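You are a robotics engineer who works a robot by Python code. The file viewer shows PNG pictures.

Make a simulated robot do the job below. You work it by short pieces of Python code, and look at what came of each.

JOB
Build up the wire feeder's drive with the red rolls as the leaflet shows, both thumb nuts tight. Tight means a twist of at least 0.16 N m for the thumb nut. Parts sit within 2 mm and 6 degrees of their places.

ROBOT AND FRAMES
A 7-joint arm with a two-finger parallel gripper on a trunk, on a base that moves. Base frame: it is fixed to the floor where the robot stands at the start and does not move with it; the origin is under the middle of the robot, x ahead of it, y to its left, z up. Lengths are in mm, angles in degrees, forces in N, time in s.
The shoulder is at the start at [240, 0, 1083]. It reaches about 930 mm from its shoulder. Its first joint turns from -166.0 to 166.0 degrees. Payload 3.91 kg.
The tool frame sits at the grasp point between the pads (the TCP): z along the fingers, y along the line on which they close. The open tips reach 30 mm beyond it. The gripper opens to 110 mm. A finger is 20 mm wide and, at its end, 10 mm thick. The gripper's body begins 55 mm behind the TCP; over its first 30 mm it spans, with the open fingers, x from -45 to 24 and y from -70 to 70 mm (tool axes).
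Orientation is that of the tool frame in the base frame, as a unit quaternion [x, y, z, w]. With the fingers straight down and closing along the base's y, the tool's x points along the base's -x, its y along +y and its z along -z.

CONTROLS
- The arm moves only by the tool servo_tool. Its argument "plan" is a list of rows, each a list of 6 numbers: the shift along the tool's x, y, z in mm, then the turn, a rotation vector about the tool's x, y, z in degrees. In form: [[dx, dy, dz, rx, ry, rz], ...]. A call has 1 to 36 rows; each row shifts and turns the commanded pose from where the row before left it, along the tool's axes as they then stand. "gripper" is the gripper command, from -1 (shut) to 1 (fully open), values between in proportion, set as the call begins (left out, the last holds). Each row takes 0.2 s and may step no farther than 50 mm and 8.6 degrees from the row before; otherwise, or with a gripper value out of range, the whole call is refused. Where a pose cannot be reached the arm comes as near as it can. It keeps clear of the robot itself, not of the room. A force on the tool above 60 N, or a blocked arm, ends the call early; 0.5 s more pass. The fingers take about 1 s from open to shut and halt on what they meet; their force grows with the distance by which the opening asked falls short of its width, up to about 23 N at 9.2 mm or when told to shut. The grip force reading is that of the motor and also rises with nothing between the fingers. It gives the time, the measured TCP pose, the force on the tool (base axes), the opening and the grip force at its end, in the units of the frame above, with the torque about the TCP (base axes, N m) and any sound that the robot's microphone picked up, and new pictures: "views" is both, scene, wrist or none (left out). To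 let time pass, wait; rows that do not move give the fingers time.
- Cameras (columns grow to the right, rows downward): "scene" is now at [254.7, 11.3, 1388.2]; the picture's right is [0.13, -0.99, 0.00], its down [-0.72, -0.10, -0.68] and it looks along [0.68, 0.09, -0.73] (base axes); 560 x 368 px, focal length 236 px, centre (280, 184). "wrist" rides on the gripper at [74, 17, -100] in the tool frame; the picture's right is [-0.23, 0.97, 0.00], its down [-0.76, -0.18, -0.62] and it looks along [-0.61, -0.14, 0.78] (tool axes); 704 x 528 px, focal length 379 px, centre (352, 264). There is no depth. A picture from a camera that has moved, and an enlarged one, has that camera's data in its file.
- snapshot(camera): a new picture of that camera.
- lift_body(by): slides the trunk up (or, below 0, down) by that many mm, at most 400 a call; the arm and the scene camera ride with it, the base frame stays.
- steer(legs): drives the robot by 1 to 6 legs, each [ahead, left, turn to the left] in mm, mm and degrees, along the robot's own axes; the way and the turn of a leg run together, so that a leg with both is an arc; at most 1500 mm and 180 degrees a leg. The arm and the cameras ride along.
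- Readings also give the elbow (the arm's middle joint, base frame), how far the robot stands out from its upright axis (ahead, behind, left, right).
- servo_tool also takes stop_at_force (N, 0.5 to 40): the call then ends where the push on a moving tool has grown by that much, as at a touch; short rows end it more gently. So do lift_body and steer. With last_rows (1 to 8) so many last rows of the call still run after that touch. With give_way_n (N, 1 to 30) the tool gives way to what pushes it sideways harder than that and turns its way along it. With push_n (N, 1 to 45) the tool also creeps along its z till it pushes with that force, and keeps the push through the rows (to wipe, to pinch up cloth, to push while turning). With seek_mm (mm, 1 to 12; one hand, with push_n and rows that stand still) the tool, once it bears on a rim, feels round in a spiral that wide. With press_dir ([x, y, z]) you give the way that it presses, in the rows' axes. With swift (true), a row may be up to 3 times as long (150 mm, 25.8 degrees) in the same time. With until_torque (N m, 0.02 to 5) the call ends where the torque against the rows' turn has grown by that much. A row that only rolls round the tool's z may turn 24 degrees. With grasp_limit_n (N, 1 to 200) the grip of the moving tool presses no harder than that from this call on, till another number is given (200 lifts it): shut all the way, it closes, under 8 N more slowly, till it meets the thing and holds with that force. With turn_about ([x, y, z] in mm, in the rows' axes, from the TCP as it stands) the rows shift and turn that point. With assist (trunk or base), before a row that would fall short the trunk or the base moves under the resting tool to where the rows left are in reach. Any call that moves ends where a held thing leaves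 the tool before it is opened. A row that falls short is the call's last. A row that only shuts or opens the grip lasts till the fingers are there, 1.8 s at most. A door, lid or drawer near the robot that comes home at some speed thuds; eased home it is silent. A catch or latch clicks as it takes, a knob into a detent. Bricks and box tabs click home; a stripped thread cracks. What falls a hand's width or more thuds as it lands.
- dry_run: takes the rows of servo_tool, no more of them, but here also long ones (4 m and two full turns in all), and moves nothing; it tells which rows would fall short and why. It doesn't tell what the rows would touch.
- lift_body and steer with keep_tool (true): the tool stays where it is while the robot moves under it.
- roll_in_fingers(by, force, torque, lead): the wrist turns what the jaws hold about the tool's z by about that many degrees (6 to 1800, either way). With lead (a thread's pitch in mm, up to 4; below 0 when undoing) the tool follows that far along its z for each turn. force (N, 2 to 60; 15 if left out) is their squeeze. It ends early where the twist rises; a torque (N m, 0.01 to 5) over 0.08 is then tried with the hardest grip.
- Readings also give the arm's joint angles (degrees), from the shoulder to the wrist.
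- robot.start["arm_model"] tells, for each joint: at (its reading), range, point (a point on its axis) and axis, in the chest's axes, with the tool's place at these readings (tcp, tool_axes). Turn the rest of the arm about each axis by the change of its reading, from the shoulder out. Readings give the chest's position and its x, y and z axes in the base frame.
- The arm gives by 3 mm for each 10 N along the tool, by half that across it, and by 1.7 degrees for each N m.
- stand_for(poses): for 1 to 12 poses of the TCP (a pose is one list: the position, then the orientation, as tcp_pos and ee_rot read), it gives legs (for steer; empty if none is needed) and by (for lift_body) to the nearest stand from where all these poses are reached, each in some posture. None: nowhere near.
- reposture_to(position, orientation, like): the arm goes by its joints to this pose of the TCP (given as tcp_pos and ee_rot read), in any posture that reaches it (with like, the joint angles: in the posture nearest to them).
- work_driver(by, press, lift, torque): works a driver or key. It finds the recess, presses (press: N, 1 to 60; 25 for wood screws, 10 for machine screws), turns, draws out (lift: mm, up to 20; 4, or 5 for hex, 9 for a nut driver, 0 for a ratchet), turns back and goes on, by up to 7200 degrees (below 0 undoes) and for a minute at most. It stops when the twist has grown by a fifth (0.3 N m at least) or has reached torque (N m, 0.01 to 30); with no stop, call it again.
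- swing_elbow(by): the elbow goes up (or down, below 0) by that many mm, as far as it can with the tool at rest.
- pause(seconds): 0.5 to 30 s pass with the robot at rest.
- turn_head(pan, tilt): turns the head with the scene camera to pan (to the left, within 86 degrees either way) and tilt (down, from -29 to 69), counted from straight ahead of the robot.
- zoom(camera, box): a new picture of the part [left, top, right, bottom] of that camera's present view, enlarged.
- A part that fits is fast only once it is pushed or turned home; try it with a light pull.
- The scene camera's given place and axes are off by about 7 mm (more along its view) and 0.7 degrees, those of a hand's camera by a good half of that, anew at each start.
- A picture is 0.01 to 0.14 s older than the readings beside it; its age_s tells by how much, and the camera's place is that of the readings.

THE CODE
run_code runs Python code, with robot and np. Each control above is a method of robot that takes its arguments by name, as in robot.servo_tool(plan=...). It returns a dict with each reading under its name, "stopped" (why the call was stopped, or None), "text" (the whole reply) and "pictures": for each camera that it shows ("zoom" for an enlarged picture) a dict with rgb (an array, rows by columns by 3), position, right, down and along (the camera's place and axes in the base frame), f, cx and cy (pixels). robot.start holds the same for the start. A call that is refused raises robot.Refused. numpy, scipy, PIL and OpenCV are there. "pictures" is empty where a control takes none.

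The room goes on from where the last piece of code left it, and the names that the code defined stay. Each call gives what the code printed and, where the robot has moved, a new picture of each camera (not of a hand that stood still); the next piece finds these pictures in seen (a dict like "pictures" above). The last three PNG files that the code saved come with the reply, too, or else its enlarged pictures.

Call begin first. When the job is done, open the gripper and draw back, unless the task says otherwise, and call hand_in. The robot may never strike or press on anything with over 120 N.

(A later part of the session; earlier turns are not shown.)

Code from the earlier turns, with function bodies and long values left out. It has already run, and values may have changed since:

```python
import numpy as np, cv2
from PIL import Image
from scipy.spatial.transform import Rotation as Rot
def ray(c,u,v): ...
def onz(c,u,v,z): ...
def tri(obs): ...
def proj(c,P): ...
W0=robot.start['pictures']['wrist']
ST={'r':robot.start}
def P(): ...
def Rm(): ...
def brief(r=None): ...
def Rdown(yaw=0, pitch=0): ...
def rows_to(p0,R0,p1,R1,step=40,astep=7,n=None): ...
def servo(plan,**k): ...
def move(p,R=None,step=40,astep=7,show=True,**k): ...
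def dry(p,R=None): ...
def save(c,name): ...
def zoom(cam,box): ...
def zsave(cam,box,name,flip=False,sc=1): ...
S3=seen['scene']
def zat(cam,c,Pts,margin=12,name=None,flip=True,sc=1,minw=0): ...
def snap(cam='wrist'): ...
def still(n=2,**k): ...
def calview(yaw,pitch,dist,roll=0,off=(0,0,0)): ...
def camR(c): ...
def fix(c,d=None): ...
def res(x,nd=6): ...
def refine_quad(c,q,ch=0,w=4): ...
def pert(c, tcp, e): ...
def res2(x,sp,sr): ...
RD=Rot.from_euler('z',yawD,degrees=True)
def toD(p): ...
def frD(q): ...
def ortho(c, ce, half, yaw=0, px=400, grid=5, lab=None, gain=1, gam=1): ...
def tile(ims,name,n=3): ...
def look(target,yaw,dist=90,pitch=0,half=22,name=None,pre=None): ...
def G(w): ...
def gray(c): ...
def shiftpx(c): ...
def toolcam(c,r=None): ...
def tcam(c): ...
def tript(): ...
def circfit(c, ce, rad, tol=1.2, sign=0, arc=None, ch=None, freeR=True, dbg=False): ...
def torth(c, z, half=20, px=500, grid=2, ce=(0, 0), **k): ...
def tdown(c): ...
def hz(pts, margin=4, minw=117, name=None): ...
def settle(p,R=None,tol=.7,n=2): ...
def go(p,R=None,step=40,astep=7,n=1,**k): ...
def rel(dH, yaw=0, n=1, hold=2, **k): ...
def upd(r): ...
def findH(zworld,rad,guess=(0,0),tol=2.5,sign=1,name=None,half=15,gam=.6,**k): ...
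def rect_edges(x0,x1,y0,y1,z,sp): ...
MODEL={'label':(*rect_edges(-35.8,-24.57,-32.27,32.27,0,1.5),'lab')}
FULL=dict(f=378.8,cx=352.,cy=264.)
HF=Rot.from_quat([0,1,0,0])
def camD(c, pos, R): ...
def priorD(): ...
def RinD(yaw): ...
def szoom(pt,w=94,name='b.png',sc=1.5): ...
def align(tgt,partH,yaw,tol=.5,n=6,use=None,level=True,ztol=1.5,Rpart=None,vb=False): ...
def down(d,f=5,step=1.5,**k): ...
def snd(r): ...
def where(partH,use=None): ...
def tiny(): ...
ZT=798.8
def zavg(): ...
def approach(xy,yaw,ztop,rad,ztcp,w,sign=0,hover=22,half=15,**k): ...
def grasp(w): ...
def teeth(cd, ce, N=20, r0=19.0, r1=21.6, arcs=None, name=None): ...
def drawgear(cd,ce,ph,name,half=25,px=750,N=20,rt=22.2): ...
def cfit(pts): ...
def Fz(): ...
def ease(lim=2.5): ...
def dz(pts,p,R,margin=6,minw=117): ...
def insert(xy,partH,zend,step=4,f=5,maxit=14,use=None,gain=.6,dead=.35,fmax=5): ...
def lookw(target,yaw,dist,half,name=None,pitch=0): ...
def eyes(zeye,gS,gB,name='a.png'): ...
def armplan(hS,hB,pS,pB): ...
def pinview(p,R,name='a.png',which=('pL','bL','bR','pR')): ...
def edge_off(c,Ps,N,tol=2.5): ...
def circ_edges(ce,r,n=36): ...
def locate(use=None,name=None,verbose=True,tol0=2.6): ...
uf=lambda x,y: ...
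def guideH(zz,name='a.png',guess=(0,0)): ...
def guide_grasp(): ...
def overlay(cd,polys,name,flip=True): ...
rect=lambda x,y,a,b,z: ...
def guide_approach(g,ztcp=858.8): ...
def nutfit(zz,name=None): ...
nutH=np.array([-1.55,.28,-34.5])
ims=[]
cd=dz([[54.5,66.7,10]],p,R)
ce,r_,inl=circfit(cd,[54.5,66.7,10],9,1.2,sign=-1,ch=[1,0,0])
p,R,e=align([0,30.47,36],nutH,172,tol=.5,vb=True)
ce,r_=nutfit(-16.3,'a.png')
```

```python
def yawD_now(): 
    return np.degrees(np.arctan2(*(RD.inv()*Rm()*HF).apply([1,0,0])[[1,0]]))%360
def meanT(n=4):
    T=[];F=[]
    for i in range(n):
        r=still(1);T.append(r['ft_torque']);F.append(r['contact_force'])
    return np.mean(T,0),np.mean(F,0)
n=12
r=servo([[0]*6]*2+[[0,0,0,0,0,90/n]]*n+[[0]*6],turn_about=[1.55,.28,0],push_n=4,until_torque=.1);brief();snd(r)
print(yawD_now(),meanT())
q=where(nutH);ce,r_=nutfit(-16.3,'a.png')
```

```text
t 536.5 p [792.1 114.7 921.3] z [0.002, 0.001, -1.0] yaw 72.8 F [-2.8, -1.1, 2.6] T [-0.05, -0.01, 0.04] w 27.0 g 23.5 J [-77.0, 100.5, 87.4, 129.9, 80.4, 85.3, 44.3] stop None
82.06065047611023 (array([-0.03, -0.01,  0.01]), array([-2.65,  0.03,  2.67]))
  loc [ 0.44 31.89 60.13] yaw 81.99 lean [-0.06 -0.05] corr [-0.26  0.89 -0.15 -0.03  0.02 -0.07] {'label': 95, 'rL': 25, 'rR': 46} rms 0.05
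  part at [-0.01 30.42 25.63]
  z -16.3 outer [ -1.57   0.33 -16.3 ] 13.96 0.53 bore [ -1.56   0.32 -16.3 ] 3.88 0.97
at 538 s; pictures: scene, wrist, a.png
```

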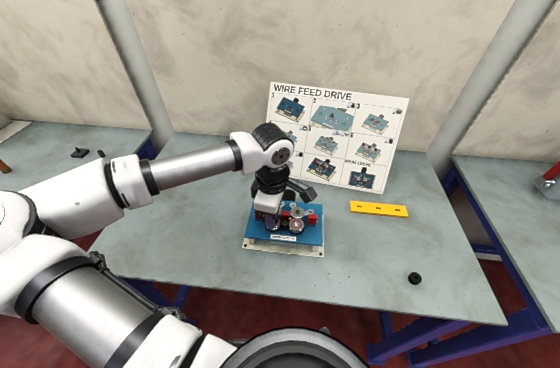

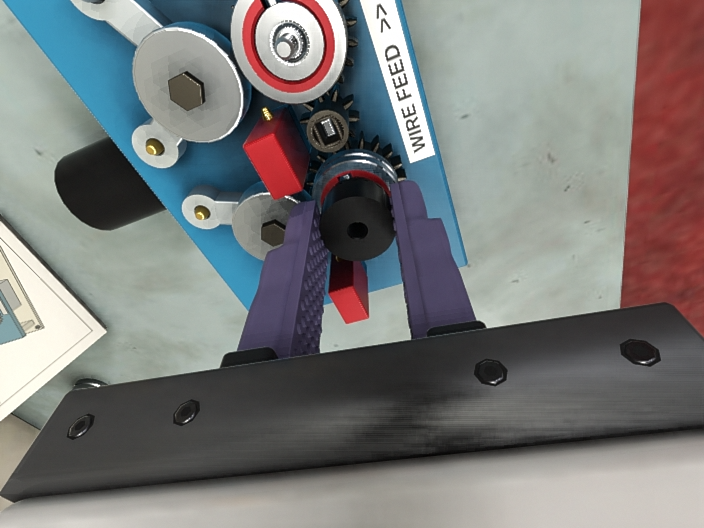

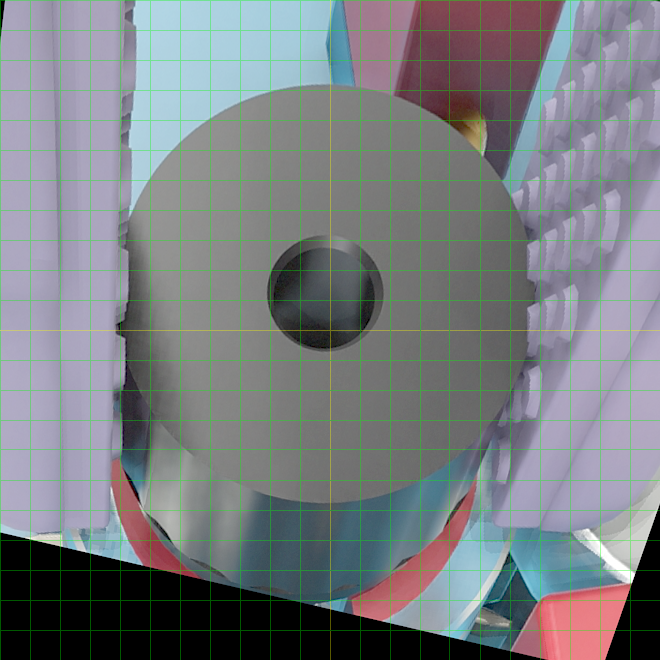

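```python
def nutheight(p,R,sxy,zg):
    cd=dz([[sxy[0]+a,sxy[1]+b_,zg] for a in(-16,16) for b_ in(-16,16)],p,R,margin=3)
    ce,r_,inl=circfit(cd,[sxy[0],sxy[1],zg],13.97,1.5,sign=1)
    o=cd['position'];d=ce-o;t=((np.array(sxy)-o[:2])@d[:2])/(d[:2]@d[:2]);q=o+d*t
    return q[2],round(r_*t,2),inl,float(np.linalg.norm(q[:2]-sxy))
NS={'top':43.8,'tot':90}
def recentre(sxy,ztcp,yaw_to=None,tol=.6):
    for i in range(4):
        p,R=locate(verbose=False);q=p+R.apply([0,.27,-25]);e=np.r_[np.array(sxy)-q[:2],ztcp-p[2]]
        up=R.apply([0,0,1]);lean=np.degrees(np.linalg.norm(up[:2]))
        if np.linalg.norm(e[:2])<tol and abs(e[2])<1.2 and lean<.8 or i==3: break
        g=1 if np.linalg.norm(e[:2])>1.3 else .65
        Rn=R if lean<.8 else Rot.from_euler('z',np.arctan2(*R.apply([1,0,0])[[1,0]]))
        servo(rows_to(p,R*HF,q+e*[g,g,1 if abs(e[2])>.7 else 0]-Rn.apply([0,.27,-25]),Rn*HF,3,3)+[[0]*6]*2)
    return p,R,e
def stroke(sxy,y0,y1,ztcp,push=3,tq=.1,rate=12):
    servo([[0]*6]*2,gripper=G(34))
    a=(y0-yawD_now()+180)%360-180;n=max(1,int(np.ceil(abs(a)/16)))
    r=servo([[0,0,0,0,0,-a/n]]*n+[[0]*6]*2)
    if r['stopped'] or np.linalg.norm(r['contact_force'])>4: brief();return 'bump'
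    p,R,e=recentre(sxy,ztcp)
    h=nutheight(p,R,sxy,NS['top'])
    if h[2]>.35: NS['top']=h[0]
    servo([[0]*6]*2,gripper=-1)
    ya=yawD_now();a=(ya-y1+180)%360-180;n=int(np.ceil(a/rate))
    k=dict(push_n=push) if push else {}
    r=servo([[0,0,0,0,0,a/n]]*n+[[0]*6],until_torque=tq,**k)
    did=(ya-yawD_now()+180)%360-180;NS['tot']+=did
    print('top %.2f r %.2f inl %.2f off %.2f'%h,'| e',e,'turned %.0f total %.0f'%(did,NS['tot']),'F',r['contact_force'],'T',r['ft_torque'],'w',r['width'],r['stopped'] or '')
    ex=[l for l in r['text'].split('\n') if 'sound' in l or 'crack' in l or 'click' in l]
    if ex: print(ex)
    return r['stopped']
SL=np.array([0,30.55])
for i in range(4):
    s_=stroke(SL,176,80,58.5)
    if s_: break
tiny()
```

```text
top 43.39 r 14.04 inl 0.62 off 0.06 | e [-0.06  0.01 -0.  ] turned 96 total 186 F [-2.5, 0.5, 2.0] T [-0.01, 0.07, 0.02] w 26.9 
top 43.15 r 14.02 inl 0.62 off 0.08 | e [-0.17  0.05  0.46] turned 96 total 282 F [-2.4, -2.4, 3.6] T [0.08, 0.07, 0.06] w 26.4 
top 42.88 r 14.02 inl 0.68 off 0.06 | e [-0.17  0.2  -0.38] turned 96 total 379 F [-3.2, 0.5, 1.8] T [0.02, -0.01, 0.03] w 26.3 
top 42.59 r 14.03 inl 0.66 off 0.04 | e [-0.01 -0.51  0.73] turned 96 total 475 F [-3.0, -3.7, 2.4] T [-0.03, -0.02, 0.01] w 26.8
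at 565 s; pictures: scene, wrist, z.png
```

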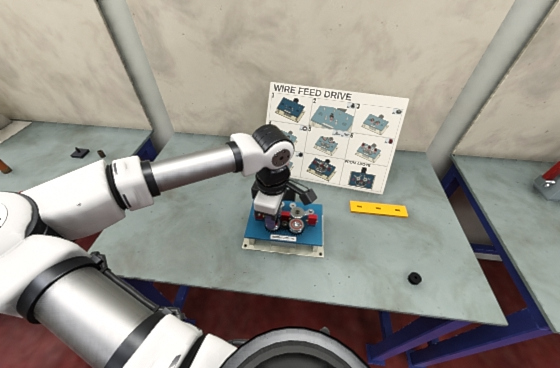

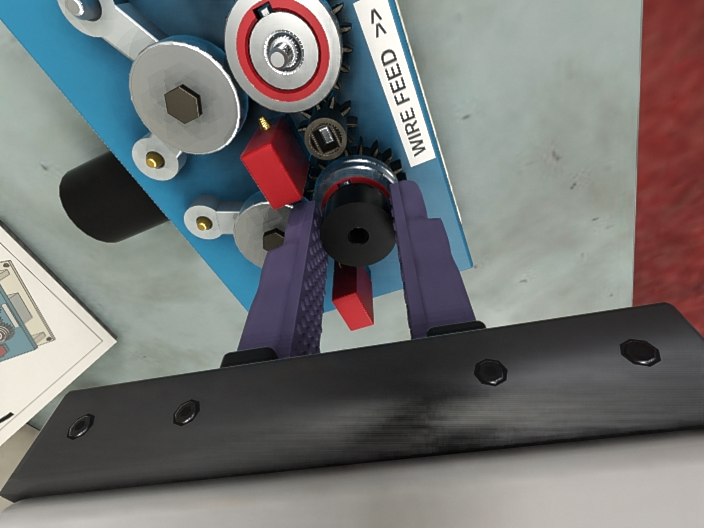

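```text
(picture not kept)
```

```python
for i in range(12):
    s_=stroke(SL,176,80,57,push=2 if NS['top']>41 else 2,rate=12 if NS['top']>40.8 else 5)
    if s_: break
brief();print(meanT(6),yawD_now());tiny()
```

```text
top 42.33 r 14.02 inl 0.63 off 0.07 | e [-0.   -0.47  1.05] turned 97 total 572 F [-0.3, -2.9, 3.7] T [0.03, 0.11, 0.01] w 26.8 
top 42.07 r 14.03 inl 0.58 off 0.04 | e [-0.47  0.28 -0.31] turned 96 total 668 F [-2.9, -2.7, 2.6] T [-0.04, 0.03, 0.04] w 26.7 
top 41.79 r 14.03 inl 0.61 off 0.02 | e [-0.51  0.23  0.43] turned 97 total 764 F [-4.0, -0.6, 2.2] T [-0.03, -0.02, 0.05] w 26.1 
top 41.53 r 14.03 inl 0.65 off 0.04 | e [-0.47  0.31  0.16] turned 96 total 861 F [-3.5, -2.8, 2.7] T [-0.04, 0.03, 0.03] w 26.8 
top 41.27 r 14.02 inl 0.65 off 0.05 | e [ 0.17 -0.19 -0.15] turned 96 total 957 F [-4.0, 0.1, 0.4] T [-0.02, 0.0, -0.02] w 26.9 
top 41.01 r 14.01 inl 0.64 off 0.08 | e [-0.15  0.29 -0.13] turned 97 total 1054 F [-1.8, -1.5, 1.9] T [0.01, -0.03, 0.02] w 26.7 
top 40.72 r 14.01 inl 0.64 off 0.07 | e [-0.3   0.32 -0.58] turned 96 total 1150 F [-4.4, -0.5, -0.1] T [-0.08, 0.01, 0.05] w 26.6 
top 40.48 r 14.03 inl 0.65 off 0.09 | e [ 0.23 -0.44  0.11] turned 96 total 1246 F [0.0, -0.9, 3.0] T [-0.02, -0.01, 0.01] w 26.4 
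top 40.24 r 14.03 inl 0.67 off 0.10 | e [ 0.51  0.03 -0.36] turned 96 total 1342 F [0.6, -0.9, 2.4] T [0.0, 0.02, 0.02] w 26.6 
top 39.98 r 14.02 inl 0.68 off 0.10 | e [-0.31  0.1   0.42] turned 77 total 1419 F [-0.7, 0.1, 0.9] T [-0.03, -0.01, -0.14] w 27.1 stopped in row 18: the torque grew by the amount asked; the commanded pose is now the measured one
t 641.3 p [792.4 112.  918.5] z [-0.001, 0.004, -1.0] yaw 89.8 F [-0.7, 0.1, 0.9] T [-0.03, -0.01, -0.14] w 27.1 g 22.8 J [-76.8, 103.7, 89.1, 130.0, 79.0, 82.1, 27.5] stop stopped in row 18: the torque grew by the amount asked; the commanded pose is now the measured one
(array([-0.01, -0.02, -0.14]), array([ 0.15, -0.35,  0.05])) 99.22547709995804
at 643 s; pictures: scene, wrist, z.png
```

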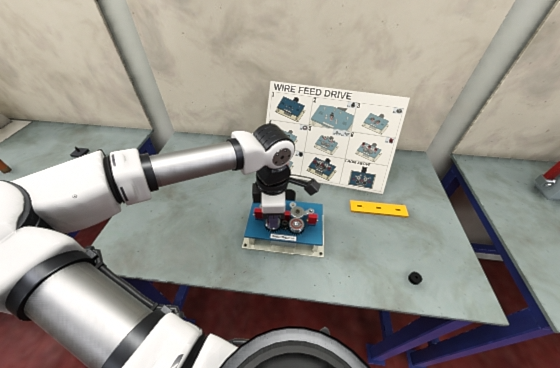

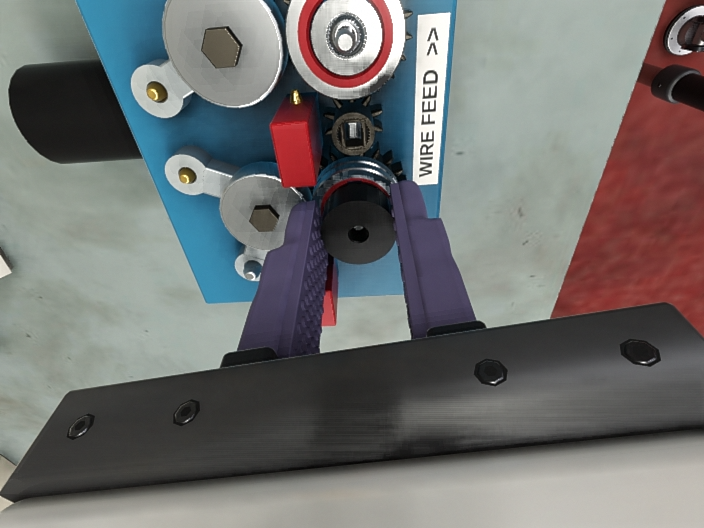

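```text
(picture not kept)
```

```python
def tighten(goal=.22,step=.5,nmax=14):
    for i in range(nmax):
        r=servo([[0,0,0,0,0,step]]+[[0]*6]*2);snd_=[l for l in r['text'].split('\n') if 'sound' in l or 'crack' in l]
        T,F=meanT(5)
        print('yaw %.1f J7 %.1f'%(yawD_now(),ST['r']['joint angles'][6]),'T',T.round(3),'F',F,'w',ST['r']['width'],snd_ or '')
        if T[2]>goal or snd_: break
    return T[2]
tighten(nmax=8);tiny()
```

```text
yaw 99.2 J7 27.4 T [-0.    0.   -0.02] F [ 0.08  0.08 -0.14] w 27.1 
yaw 98.7 J7 27.9 T [-0.    0.01  0.12] F [-0.06  0.18 -0.36] w 27.1 
yaw 98.2 J7 28.4 T [-0.01  0.    0.14] F [-0.4   0.12 -0.4 ] w 27.1 
yaw 97.7 J7 28.9 T [ 0.   -0.02  0.15] F [ 0.08 -0.08  0.56] w 27.1 
yaw 97.4 J7 29.4 T [ 0.   -0.02  0.15] F [0.3  0.22 0.36] w 27.1 
yaw 96.8 J7 29.8 T [-0.01 -0.01  0.15] F [-0.02  0.08  0.26] w 27.1 
yaw 96.3 J7 30.3 T [-0.    0.    0.16] F [-0.06 -0.14  2.74] w 27.1 
yaw 95.6 J7 31.0 T [-0.    0.01  0.15] F [-0.7   0.4  -0.26] w 27.1
at 661 s; pictures: scene, wrist, z.png
```

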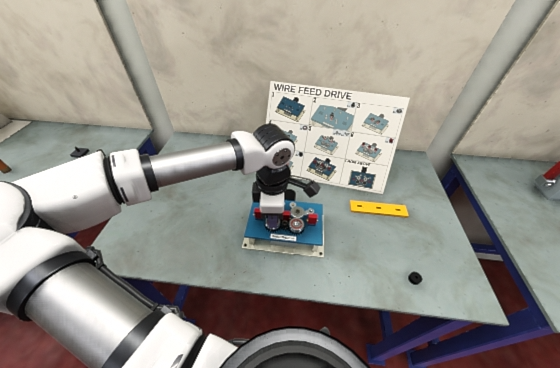

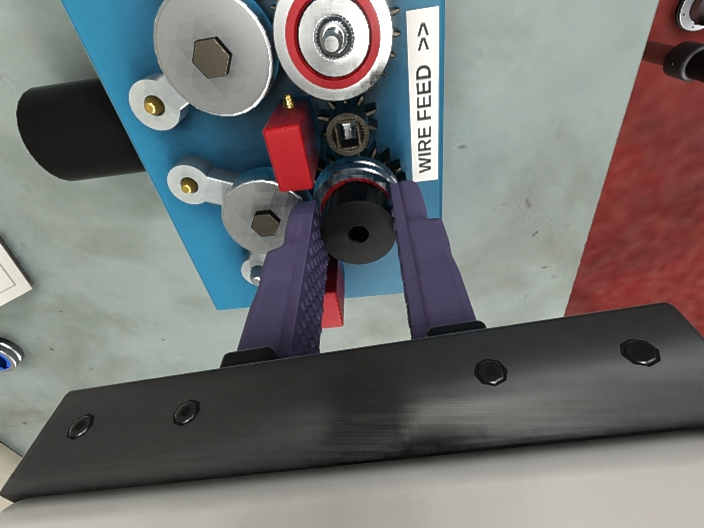

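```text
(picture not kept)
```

```python
def nutpic():
    c=hz([[a,b_,zz] for a in(-17,10) for b_ in(-15,15) for zz in(-17,-35)],margin=2)
    im=np.asarray(c['rgb']).astype(float);return np.clip((im/255)**.45*300,0,255).astype(np.uint8)
a1=nutpic()
tighten(goal=.21,step=1.5,nmax=5)
a2=nutpic();tile([a1,a2],'a.png',2)
```

```text
yaw 94.4 J7 32.2 T [0.01 0.   0.19] F [ 0.1  -0.04  2.46] w 27.1 
yaw 92.6 J7 34.1 T [-0.04  0.02  0.14] F [-0.26 -2.34  2.34] w 27.1 
yaw 91.4 J7 35.2 T [-0.01 -0.02  0.17] F [-0.46  0.2   2.52] w 26.9 
yaw 89.5 J7 36.9 T [-0.01 -0.02  0.15] F [ 0.22 -0.08  2.52] w 26.9 
yaw 88.3 J7 38.2 T [-0.03 -0.01  0.15] F [ 0.2  -0.2   2.82] w 26.8
at 672 s; pictures: scene, wrist, a.png
```

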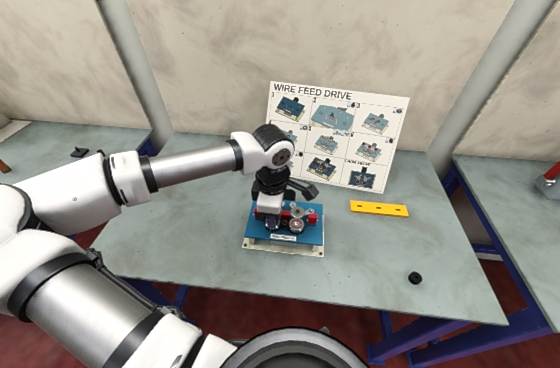

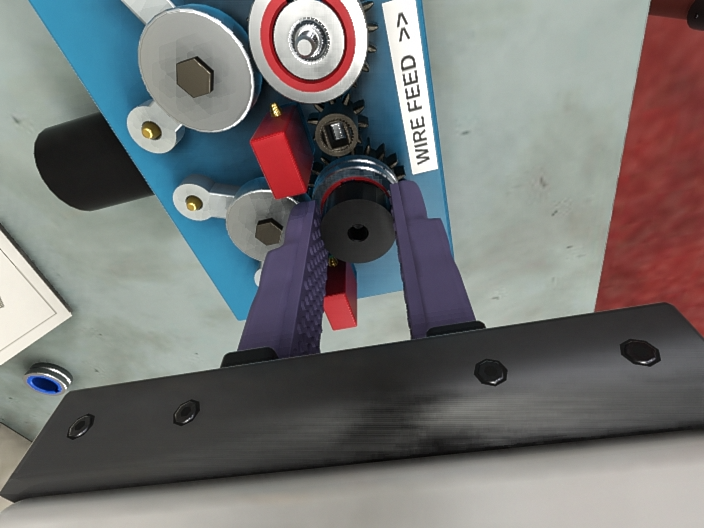

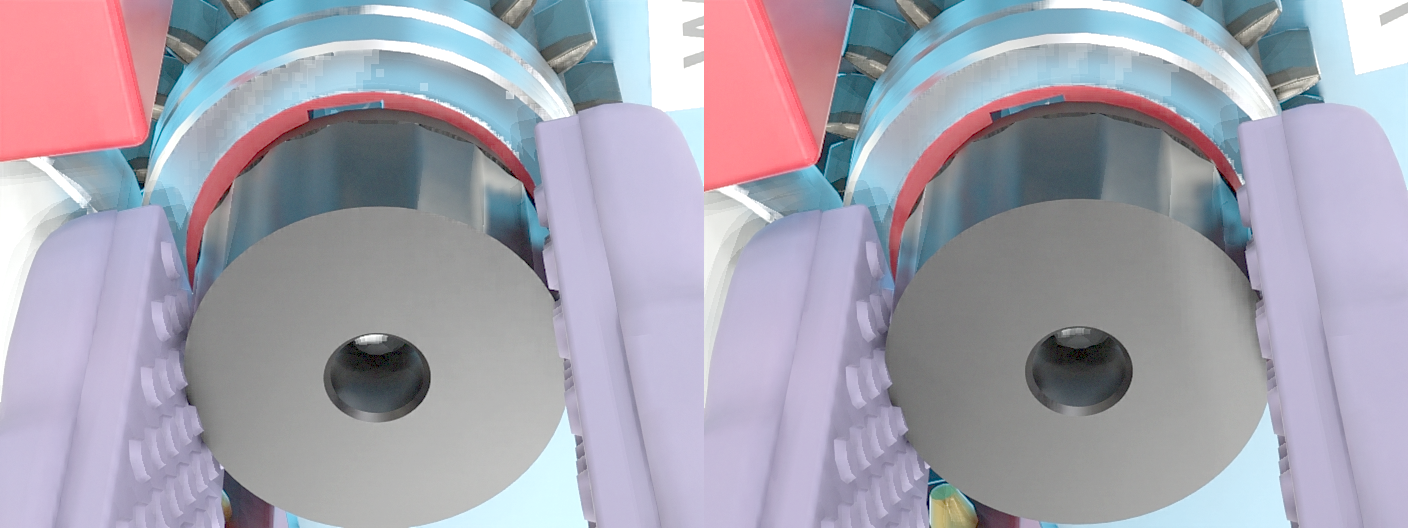

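```python
def regrip(sxy,y0,ztcp):
    servo([[0]*6]*2,gripper=G(34))
    a=(y0-yawD_now()+180)%360-180;n=max(1,int(np.ceil(abs(a)/16)))
    r=servo([[0,0,0,0,0,-a/n]]*n+[[0]*6]*2)
    p,R,e=recentre(sxy,ztcp,tol=.45)
    h=nutheight(p,R,sxy,NS['top']);print('top %.2f r %.2f inl %.2f off %.2f'%h,e)
    T0,F0=meanT(8);print('bias',T0.round(3),F0)
    servo([[0]*6]*3,gripper=-1);brief()
    return T0
T0=regrip(SL,143,56.5)
a1=nutpic()
tighten(goal=.225,step=1.,nmax=12)
a2=nutpic();tile([a1,a2],'a.png',2)
```

```text
top 39.93 r 14.03 inl 0.73 off 0.08 [ 0.31  0.08 -0.17]
bias [ 0.   -0.01  0.01] [0.05 0.19 0.23]
t 677.7 p [793.4 113.3 918.7] z [-0.001, 0.003, -1.0] yaw 133.8 F [1.4, 1.0, 0.5] T [0.0, -0.03, -0.02] w 26.3 g 23.2 J [-76.8, 107.6, 90.9, 129.9, 77.0, 78.4, -15.6] stop None
yaw 142.2 J7 -14.8 T [0.02 0.   0.16] F [-0.18  0.36 -0.14] w 26.3 
yaw 141.5 J7 -14.0 T [ 0.03 -0.01  0.13] F [-0.36  0.1  -0.3 ] w 26.3 
yaw 140.4 J7 -13.0 T [ 0.01 -0.02  0.17] F [-0.24 -0.04  0.4 ] w 26.3 
yaw 139.4 J7 -12.0 T [ 0.04 -0.04  0.15] F [-0.06 -0.16 -0.06] w 26.3 
yaw 138.5 J7 -11.2 T [-0.01  0.01  0.2 ] F [-0.2   2.84  0.08] w 26.3 
yaw 137.5 J7 -10.1 T [-0.03  0.05  0.19] F [-0.26  2.9  -0.2 ] w 26.3 
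yaw 136.3 J7 -8.8 T [-0.03  0.04  0.2 ] F [-0.04  0.22 -0.22] w 26.3 
yaw 135.3 J7 -7.8 T [-0.09  0.1   0.19] F [-0.16 -0.14  0.18] w 26.2 
yaw 134.6 J7 -7.2 T [-0.05  0.11  0.21] F [ 0.82  0.42 -0.1 ] w 26.2 
yaw 133.6 J7 -6.1 T [0.   0.03 0.27] F [ 0.04 -0.04 -0.12] w 26.2
at 700 s; pictures: scene, wrist, a.png
```

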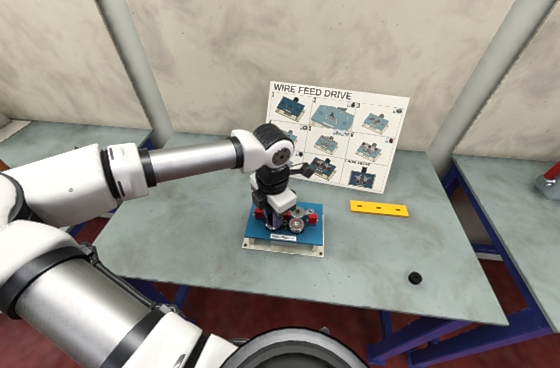

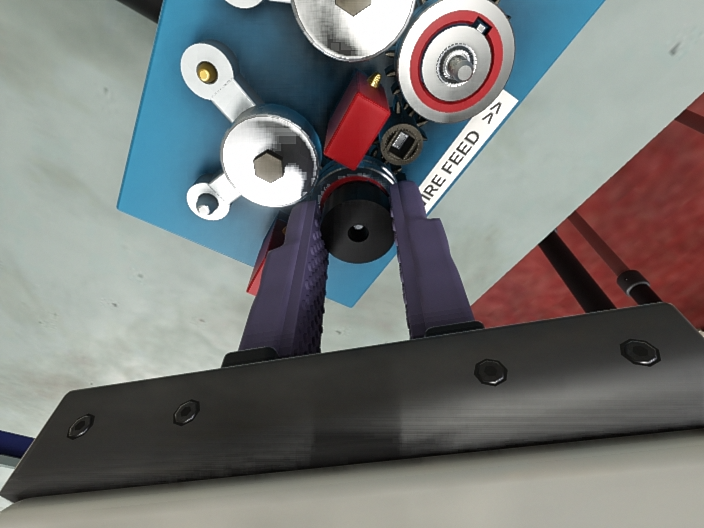

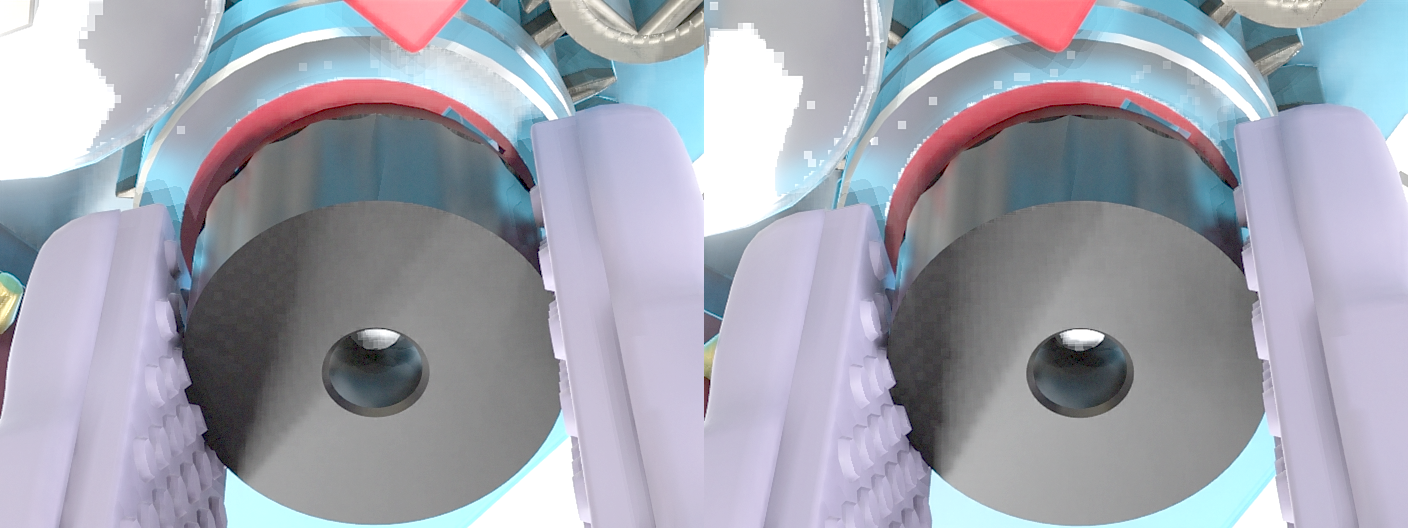

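```python
T,F=meanT(10);print('held twist',T.round(3),F)
servo([[0]*6]*2,gripper=G(34));brief()
p,R=locate();print(nutheight(p,R,SL,39.9))
rel([0,0,25],n=4);rel([0,0,35],n=3);brief()
servo([[0]*6],gripper=G(46))
n2=tri([(fix(W0),432,276),(S3,408,274)]);print(n2)
go([760,-60,985],Rdown(60),n=0)
go([660,-225,930],Rdown(40),n=0)
c=fix(snap());save(c,'a.png')
```

```text
held twist [-0.01  0.02  0.25] [-0.22  0.06 -0.16]
t 703.7 p [793.5 113.3 918.6] z [0.0, -0.0, -1.0] yaw 123.8 F [0.1, 1.4, 0.4] T [0.0, 0.0, 0.03] w 34.4 g 0.0 J [-77.0, 106.6, 90.5, 129.9, 77.3, 79.1, -5.6] stop None
  loc [ 0.19 30.86 56.67] yaw 133.21 lean [0.02 0.11] corr [-2.13  1.02 -0.91 -0.11  0.02  0.11] {'label': 68, 'rL': 18, 'rR': 57, 'EL': 39} rms 0.06
(np.float64(39.9183875772261), np.float64(14.04), 0.69, 0.04953002249505117)
t 706.1 p [791.3 111.5 978.3] z [-0.003, -0.001, -1.0] yaw 123.8 F [-0.9, 0.0, -0.8] T [0.0, 0.01, -0.01] w 34.4 g 0.1 J [-78.2, 108.4, 81.3, 127.8, 70.1, 85.4, -4.3] stop None
(array([ 664.12, -230.05,  804.79]), [2.8, 2.8])
t 709.8 p [761.7 -57.3 983.5] z [0.005, 0.007, -1.0] yaw 60.3 F [0.2, 0.2, 0.7] T [0.01, 0.01, 0.0] w 46.3 g 0.1 J [-49.7, 106.2, 79.8, 126.3, 71.3, 88.8, 31.8] stop None
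t 712.0 p [ 657.3 -225.5  932.9] z [-0.002, -0.005, -1.0] yaw 39.9 F [0.2, -0.5, 0.1] T [-0.02, 0.0, 0.01] w 46.3 g 0.0 J [-17.3, 104.7, 89.0, 122.3, 77.0, 82.7, 25.5] stop None
at 712 s; pictures: scene, wrist, a.png
```

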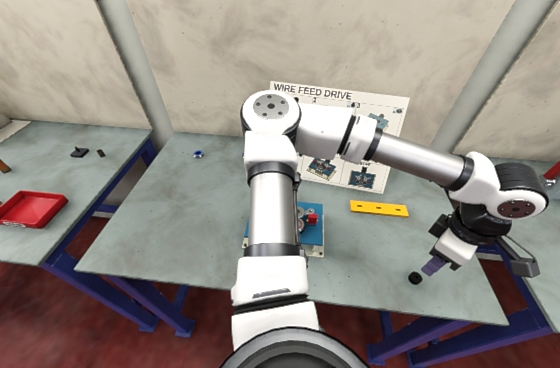

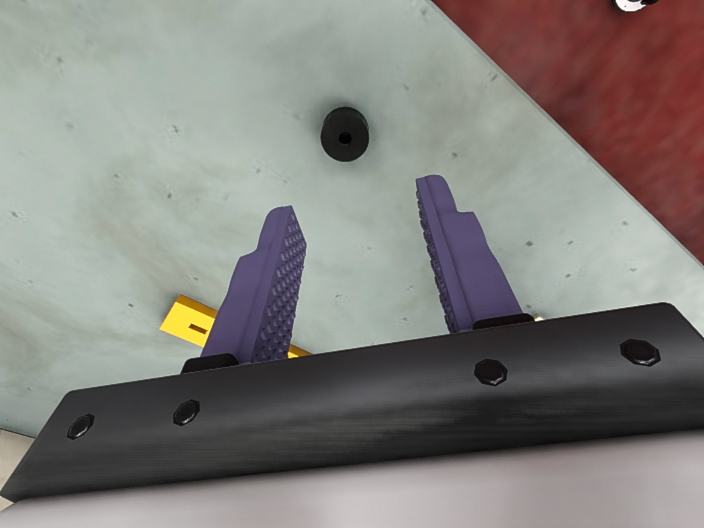

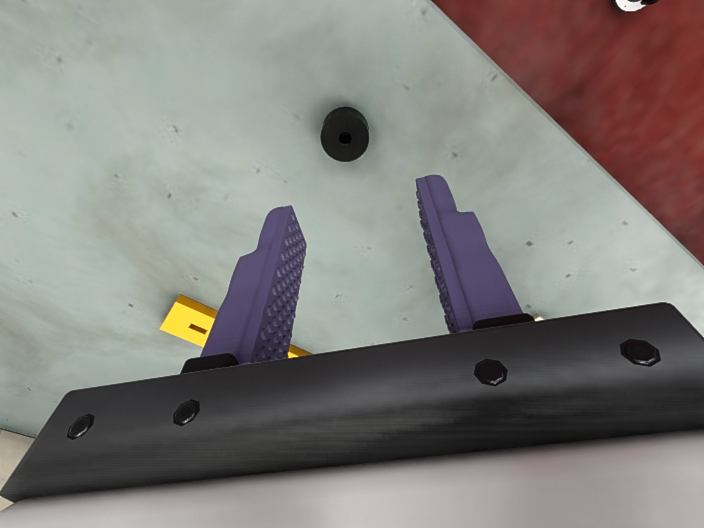

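```python
n2=onz(c,345,138,ZT+18.1);print(n2)
ce=approach(n2[:2],40,ZT+18.1,13.97,ZT+34.5,44,sign=1,half=22,gam=.45)
if ce is not None:
    zg=grasp(28);nbot=ZT-zg;print('bottom',nbot)
    ce,r_=nutfit(nbot+18.1)
    ntop=-(99.5-ce[2])*13.96/r_+99.5
    ce,r_=nutfit(ntop,'a.png')
```

```text
[ 659.81 -232.65  816.9 ]
t 715.1 p [ 658.5 -233.2  932.9] z [-0.001, 0.004, -1.0] yaw 40.1 F [-0.7, -0.7, 0.6] T [0.03, -0.02, -0.03] w 44.4 g 0.0 J [-16.0, 104.8, 89.4, 120.8, 76.7, 83.2, 25.5] stop None
t 718.1 p [ 660.4 -233.2  854.1] z [0.006, -0.006, -1.0] yaw 39.7 F [0.6, -0.3, -0.1] T [-0.02, 0.0, 0.03] w 44.4 g 0.1 J [-14.8, 99.9, 98.8, 122.2, 86.7, 77.2, 23.7] stop None
  in hand frame [ -1.    -1.11 -37.2 ] r 13.8 inl 0.78
t 719.6 p [ 659.  -233.1  834.4] z [0.006, -0.006, -1.0] yaw 39.7 F [0.3, -0.2, 0.0] T [0.01, -0.02, 0.02] w 44.4 g 0.0 J [-13.9, 98.3, 101.4, 121.7, 89.3, 75.8, 23.1] stop None
  in hand frame [  1.42  -0.82 -17.5 ] r 13.93 inl 0.73
  in hand frame [  1.08  -0.2  -19.2 ] r 14.02 inl 0.73
  in hand frame [ -0.21  -0.32 -18.3 ] r 14.03 inl 0.79
t 723.2 p [ 660.2 -232.9  835.2] z [0.006, -0.006, -1.0] yaw 39.7 F [-0.3, -1.2, 0.2] T [-0.01, 0.03, 0.03] w 26.8 g 22.5 J [-14.1, 98.4, 101.4, 121.6, 89.2, 75.8, 23.5] stop None
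  z at grip [835.14 835.11 834.44 835.69 835.66]
t 725.0 p [ 660.6 -230.4  853.8] z [0.005, -0.007, -1.0] yaw 39.7 F [0.3, 0.2, 0.2] T [-0.01, -0.02, 0.0] w 26.8 g 22.8 J [-14.7, 99.7, 99.2, 121.9, 86.9, 77.0, 23.9] stop None
bottom -36.40617950007618
  z -18.306179500076176 outer [ -0.03   0.25 -18.31] 14.04 0.8 bore [ -0.01   0.2  -18.31] 3.92 0.94
  z -17.63491921802448 outer [ -0.46   0.34 -17.63] 13.96 0.79 bore [ -0.43   0.29 -17.63] 3.89 0.92
at 725 s; pictures: scene, wrist, b.png, a.png
```

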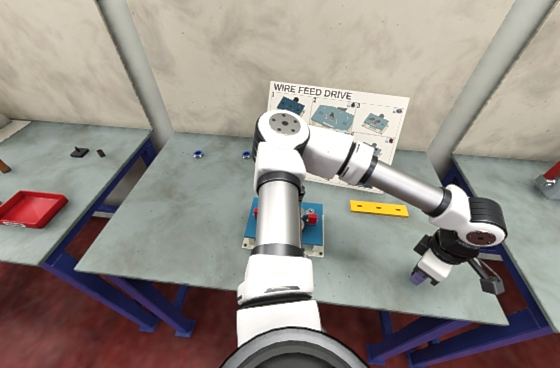

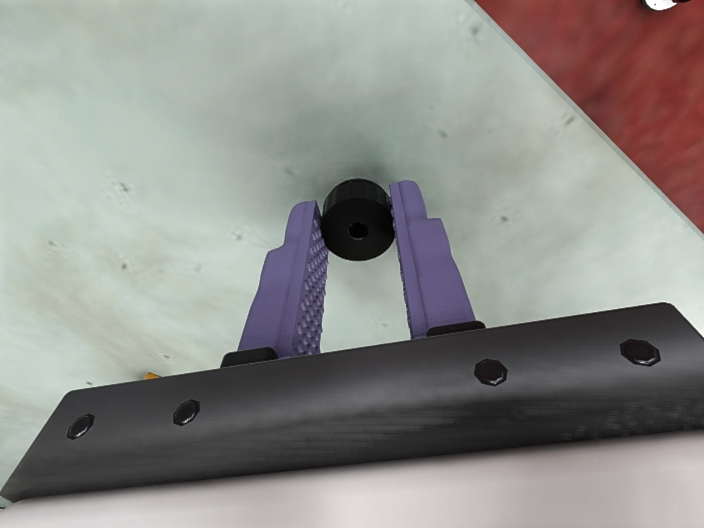

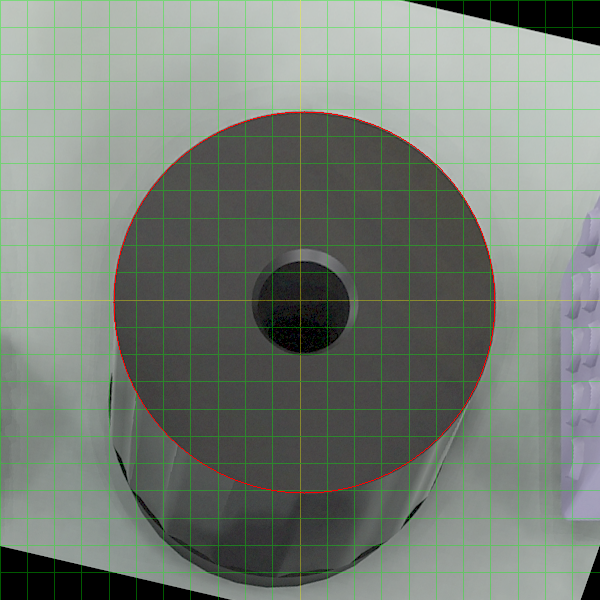

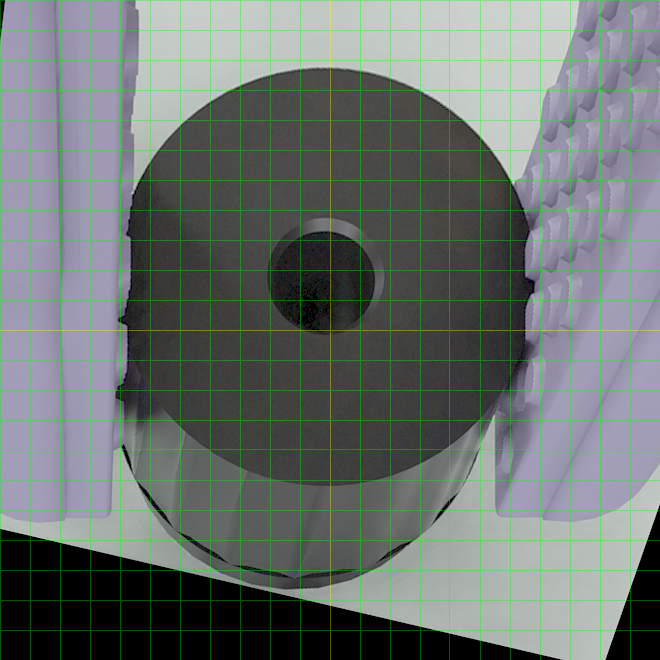

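```python
nutH=np.array([-.25,.29,-36.1])
go([665,-228,985],step=30,n=0)
go(frD([0,-30.5,110]),RinD(98),step=35)
USE=['label','rL','rR']
p,R=locate()
for nm,g in(('ER',[54.5,-66.7,10]),('eR',[70.6,-16.3,10])):
    cd=dz([g],p,R);ce,r_,inl=circfit(cd,g,9,1.2,sign=-1,ch=[1,0,0]);print(nm,ce,r_,inl)
    if inl>.55: MODEL[nm]=(*circ_edges(ce,r_,50),'lab');USE.append(nm)
cd=dz([[0,-30.47,33.25]],p,R);print(circfit(cd,[0,-30.47,33.25],2.05,.7));Image.fromarray(ortho(cd,[0,-30.47,33.25],8,0,400,1)).save('a.png')
p,R=locate(name='b.png')
```

```text
t 727.0 p [ 666.5 -230.3  985.2] z [0.006, -0.006, -1.0] yaw 39.7 F [-0.5, -1.1, -0.7] T [-0.02, 0.03, -0.04] w 26.8 g 23.1 J [-17.6, 107.3, 83.4, 119.2, 72.2, 87.0, 27.9] stop None
t 730.6 p [781.2  53.3 972.5] z [0.0, 0.003, -1.0] yaw 88.9 F [-0.3, 1.5, -1.0] T [0.0, -0.01, 0.01] w 26.8 g 23.3 J [-68.7, 104.6, 80.7, 129.5, 72.9, 87.8, 19.2] stop None
  loc [ -0.65 -30.62 111.15] yaw 98.35 lean [-0.09 -0.02] corr [-0.53  0.74 -0.32 -0.14 -0.11  0.18] {'label': 54, 'rR': 52} rms 0.07
ER [ 54.37 -66.24  10.  ] 9.04 0.78
eR [ 70.   -15.91  10.  ] 9.03 0.78
(array([  0.01, -30.08,  33.25]), 2.02, 0.94)
  loc [ -0.64 -30.63 111.15] yaw 98.35 lean [-0.08 -0.03] corr [-0.52  0.73 -0.33 -0.13 -0.11  0.18] {'label': 54, 'rR': 52, 'ER': 39, 'eR': 38} rms 0.05
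at 731 s; pictures: scene, wrist, a.png, b.png
```

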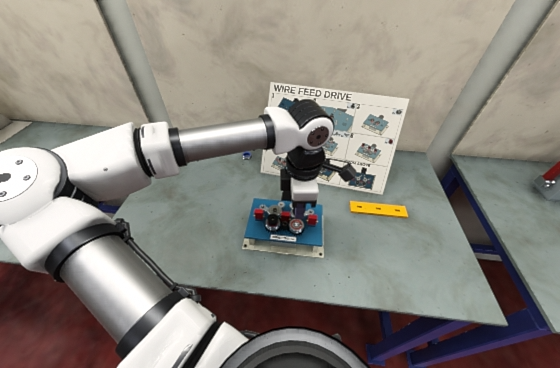

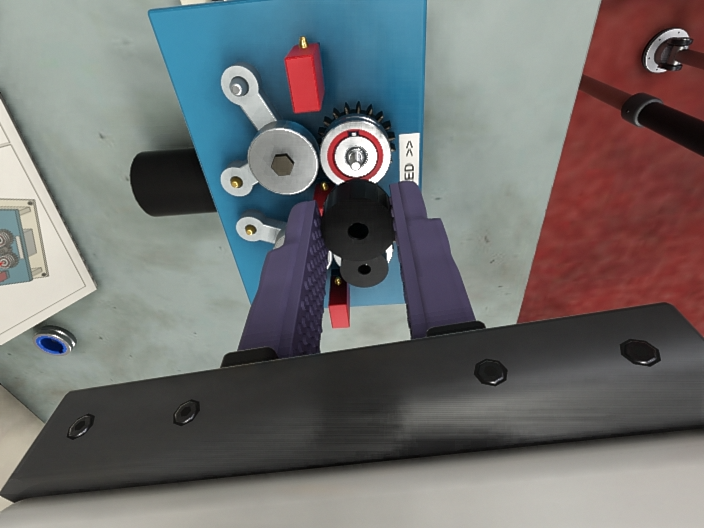

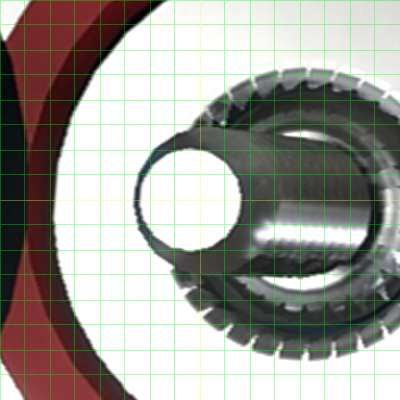

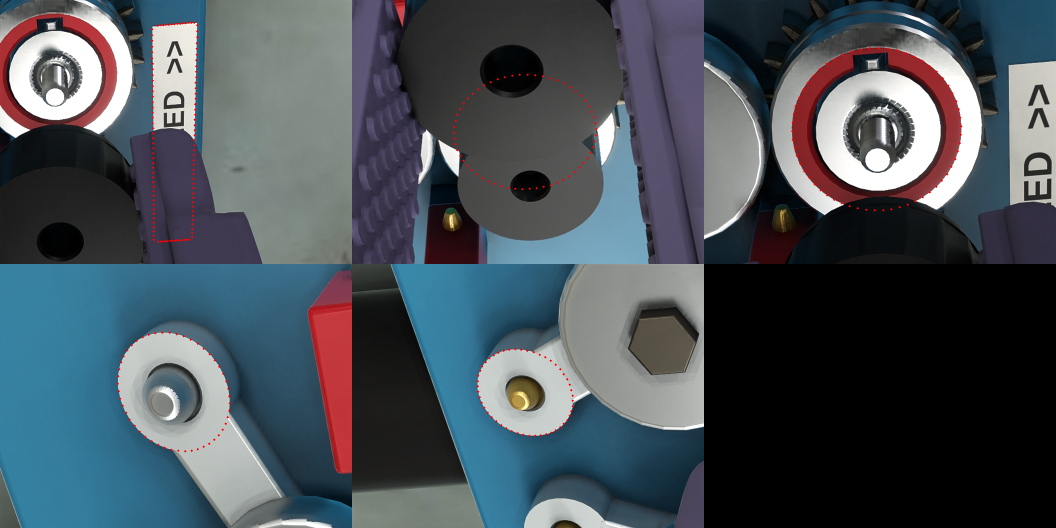

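```python
USE=['label','rR','ER','eR']
SR=np.array([0,-30.25])
p,R,e=align([*SR,48],nutH,98,tol=1.)
p,R,e=align([*SR,36],nutH,98,tol=.55)
q=insert(SR,nutH,22,step=2.4,f=3,fmax=3)
ce,r_=nutfit(-18.0,'a.png')
```

```text
loc [ -0.65 -30.62 111.16] yaw 98.35 lean [-0.09 -0.02] corr [-0.53  0.74 -0.32 -0.14 -0.11  0.18] {'label': 54, 'rR': 52, 'ER': 39, 'eR': 38} rms 0.05
  err [  0.84   0.65 -27.06] ang [ 0.09  0.01 -0.35]
  err [ 1.02 -0.2   0.56] ang [ 0.11 -0.   -0.36]
  err [ 0.96 -0.2   0.37] ang [ 0.1   0.   -0.36]
  loc [ -0.76 -29.78  83.73] yaw 98.36 lean [-0.09 -0.02] corr [-0.49  0.69  0.76 -0.14 -0.12  0.19] {'label': 44, 'rR': 36, 'ER': 39, 'eR': 38} rms 0.06
  err [  0.95  -0.2  -11.63] ang [ 0.09  0.01 -0.36]
  err [ 1.01 -0.27  0.38] ang [ 0.14 -0.02 -0.35]
  err [ 1.04 -0.33  0.18] ang [ 0.12 -0.03 -0.35]
  err [-0.12  0.57  0.21] ang [ 0.08 -0.03 -0.36]
  err [-0.11  0.54  0.2 ] ang [ 0.08 -0.02 -0.36]
  part [  0.11 -30.78  35.79] yaw 98.4 F [0.12 0.12 0.06] T [0.01, -0.04, -0.02] 
  part [  0.86 -29.86  32.84] yaw 98.4 F [ 0.47 -0.2   0.12] T [-0.02, -0.01, -0.02] 
  part [ -0.3  -30.1   31.67] yaw 98.4 F [0.02 0.46 0.13] T [0.0, 0.02, -0.01] 
  part [ -0.31 -30.21  28.47] yaw 98.4 F [-0.21  0.14 -0.51] T [-0.02, 0.01, 0.0] 
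  part [ -0.03 -30.42  26.26] yaw 98.4 F [ 0.51 -1.41 -0.42] T [0.0, 0.0, -0.01] STOP
  part [ -0.02 -30.42  26.25] yaw 98.4 F [-0.18  0.48  0.2 ] T [-0.03, -0.01, -0.03] STOP
  z -18.0 outer [ -0.89   0.14 -18.  ] 14.28 0.29 bore [ -0.42   0.29 -18.  ] 3.89 1.0
at 742 s; pictures: scene, wrist, a.png
```

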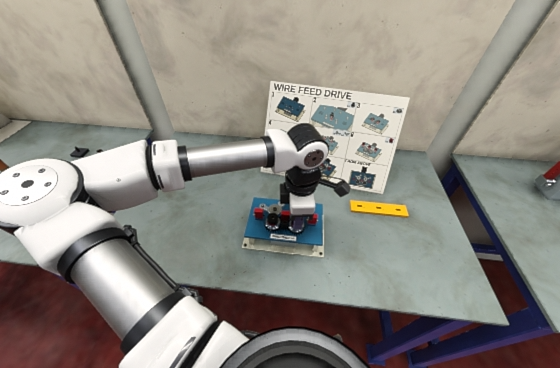

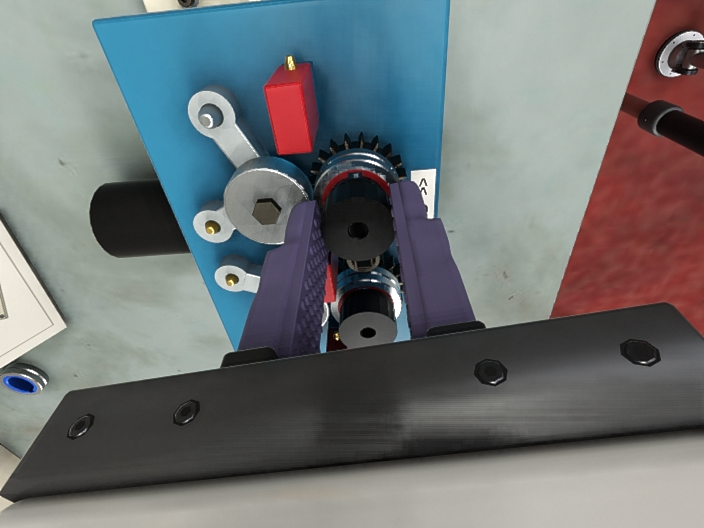

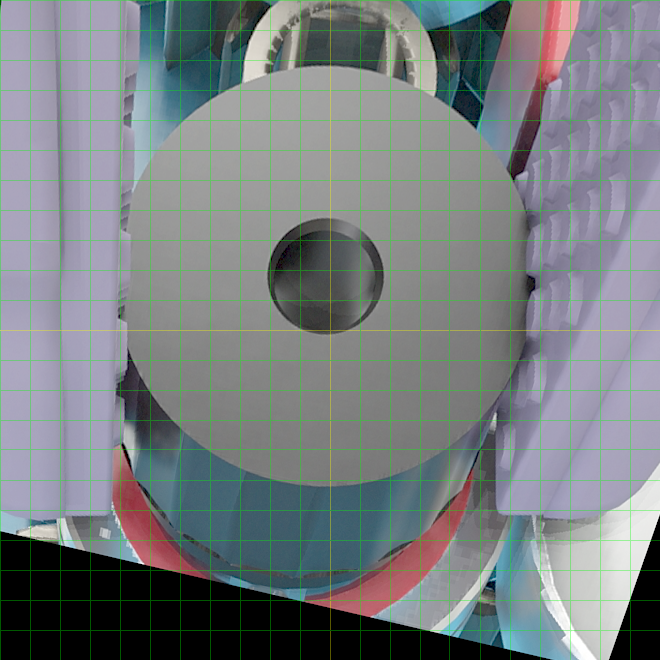

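```python
def nutheight(p,R,sxy,zg):
    cd=dz([[sxy[0]+a,sxy[1]+b_,zg] for a in(-16,16) for b_ in(-16,16)],p,R,margin=3)
    ce,r_,inl=circfit(cd,[sxy[0],sxy[1],zg],14.0,1.0,sign=0)
    o=cd['position'];d=ce-o;t=((np.array(sxy)-o[:2])@d[:2])/(d[:2]@d[:2]);q=o+d*t
    return q[2],round(r_*t,2),inl,float(np.linalg.norm(q[:2]-sxy))
n=12
r=servo([[0]*6]*2+[[0,0,0,0,0,92/n]]*n+[[0]*6],turn_about=[.3,.28,0],push_n=4,until_torque=.1);brief();snd(r)
NS={'top':43.7,'tot':92};SR=np.array([0,-30.35])
if not r['stopped']:
    for i in range(4):
        s_=stroke(SR,100,4,58.5)
        if s_: break
tiny()
```

```text
t 745.5 p [781.6  53.9 923.1] z [0.002, -0.0, -1.0] yaw -2.9 F [-0.3, 3.0, 4.6] T [-0.05, 0.04, 0.01] w 26.5 g 23.0 J [-67.7, 95.9, 84.5, 131.0, 82.0, 90.2, 109.0] stop None
top 43.66 r 14.04 inl 0.87 off 0.03 | e [ 0.42  0.28 -0.05] turned 96 total 188 F [-2.7, 3.3, 3.6] T [0.0, 0.17, 0.04] w 26.6 
top 43.54 r 14.04 inl 0.90 off 0.02 | e [ 0.26  0.34 -0.01] turned 96 total 284 F [-3.0, 0.6, 3.1] T [-0.06, 0.04, 0.02] w 26.3 
top 43.19 r 14.05 inl 0.86 off 0.01 | e [-0.26  0.07  0.35] turned 96 total 380 F [-0.5, 0.3, 2.3] T [0.03, 0.01, 0.02] w 27.0 
top 42.96 r 14.04 inl 0.89 off 0.03 | e [ 0.08  0.35 -0.34] turned 96 total 475 F [-2.0, 2.3, 3.2] T [-0.01, -0.04, 0.04] w 26.9
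at 772 s; pictures: scene, wrist, z.png
```

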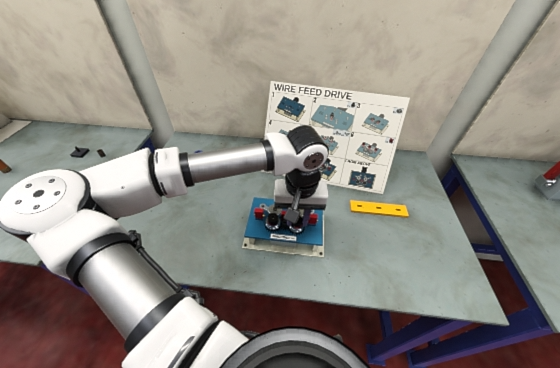

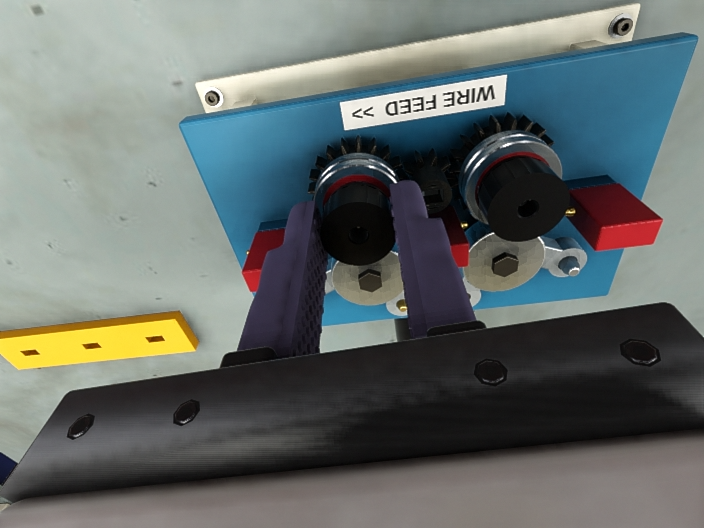

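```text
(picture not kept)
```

```python
for i in range(14):
    s_=stroke(SR,100,4,57,push=2,rate=12 if NS['top']>41 else 5)
    if s_: break
brief();print(meanT(6),yawD_now());tiny()
```

```text
top 42.66 r 14.04 inl 0.84 off 0.03 | e [ 0.04 -0.19 -0.76] turned 96 total 572 F [-0.5, -0.9, 1.9] T [-0.01, -0.01, 0.02] w 26.8 
top 42.52 r 14.04 inl 0.84 off 0.03 | e [0.12 0.31 0.91] turned 97 total 668 F [-4.3, 2.6, 2.6] T [0.01, -0.03, 0.01] w 26.4 
top 42.16 r 14.04 inl 0.86 off 0.01 | e [ 0.09 -0.43  0.44] turned 97 total 765 F [0.4, 0.6, 2.9] T [0.01, 0.03, 0.02] w 26.5 
top 41.91 r 14.04 inl 0.82 off 0.02 | e [-0.13 -0.38  0.89] turned 97 total 862 F [-1.3, 0.6, 0.5] T [-0.02, 0.02, 0.01] w 26.7 
top 41.59 r 14.05 inl 0.82 off 0.00 | e [-0.1   0.13  0.14] turned 96 total 957 F [-2.8, 0.7, 2.1] T [0.0, -0.04, 0.0] w 27.2 
top 41.39 r 14.03 inl 0.88 off 0.03 | e [ 0.06  0.07 -0.49] turned 97 total 1054 F [-3.1, 1.2, 2.0] T [-0.01, 0.03, -0.01] w 26.9 
top 41.10 r 14.06 inl 0.86 off 0.00 | e [-0.26  0.08  0.04] turned 96 total 1150 F [-2.9, 0.9, 1.7] T [-0.02, -0.01, 0.01] w 26.6 
top 40.90 r 14.03 inl 0.86 off 0.02 | e [-0.15 -0.12 -0.01] turned 96 total 1246 F [-3.5, 0.1, 0.5] T [-0.07, 0.04, -0.02] w 26.3 
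top 40.54 r 14.05 inl 0.74 off 0.01 | e [-0.03  0.09  0.87] turned 96 total 1342 F [-3.1, 1.0, 3.2] T [-0.02, -0.03, 0.04] w 27.0 
top 40.27 r 14.05 inl 0.84 off 0.01 | e [ 0.03 -0.53 -0.25] turned 77 total 1419 F [0.1, -1.0, -0.1] T [0.02, 0.02, -0.16] w 27.2 stopped in row 18: the torque grew by the amount asked; the commanded pose is now the measured one
t 840.0 p [782.3  53.8 918.9] z [0.002, 0.002, -1.0] yaw 13.3 F [0.1, -1.0, -0.1] T [0.02, 0.02, -0.16] w 27.2 g 22.8 J [-68.0, 101.6, 87.8, 131.1, 79.9, 84.1, 93.7] stop stopped in row 18: the torque grew by the amount asked; the commanded pose is now the measured one
(array([ 0.01, -0.01, -0.12]), array([ 0.15, -0.  ,  0.28])) 22.746108977646525
at 842 s; pictures: scene, wrist, z.png
```

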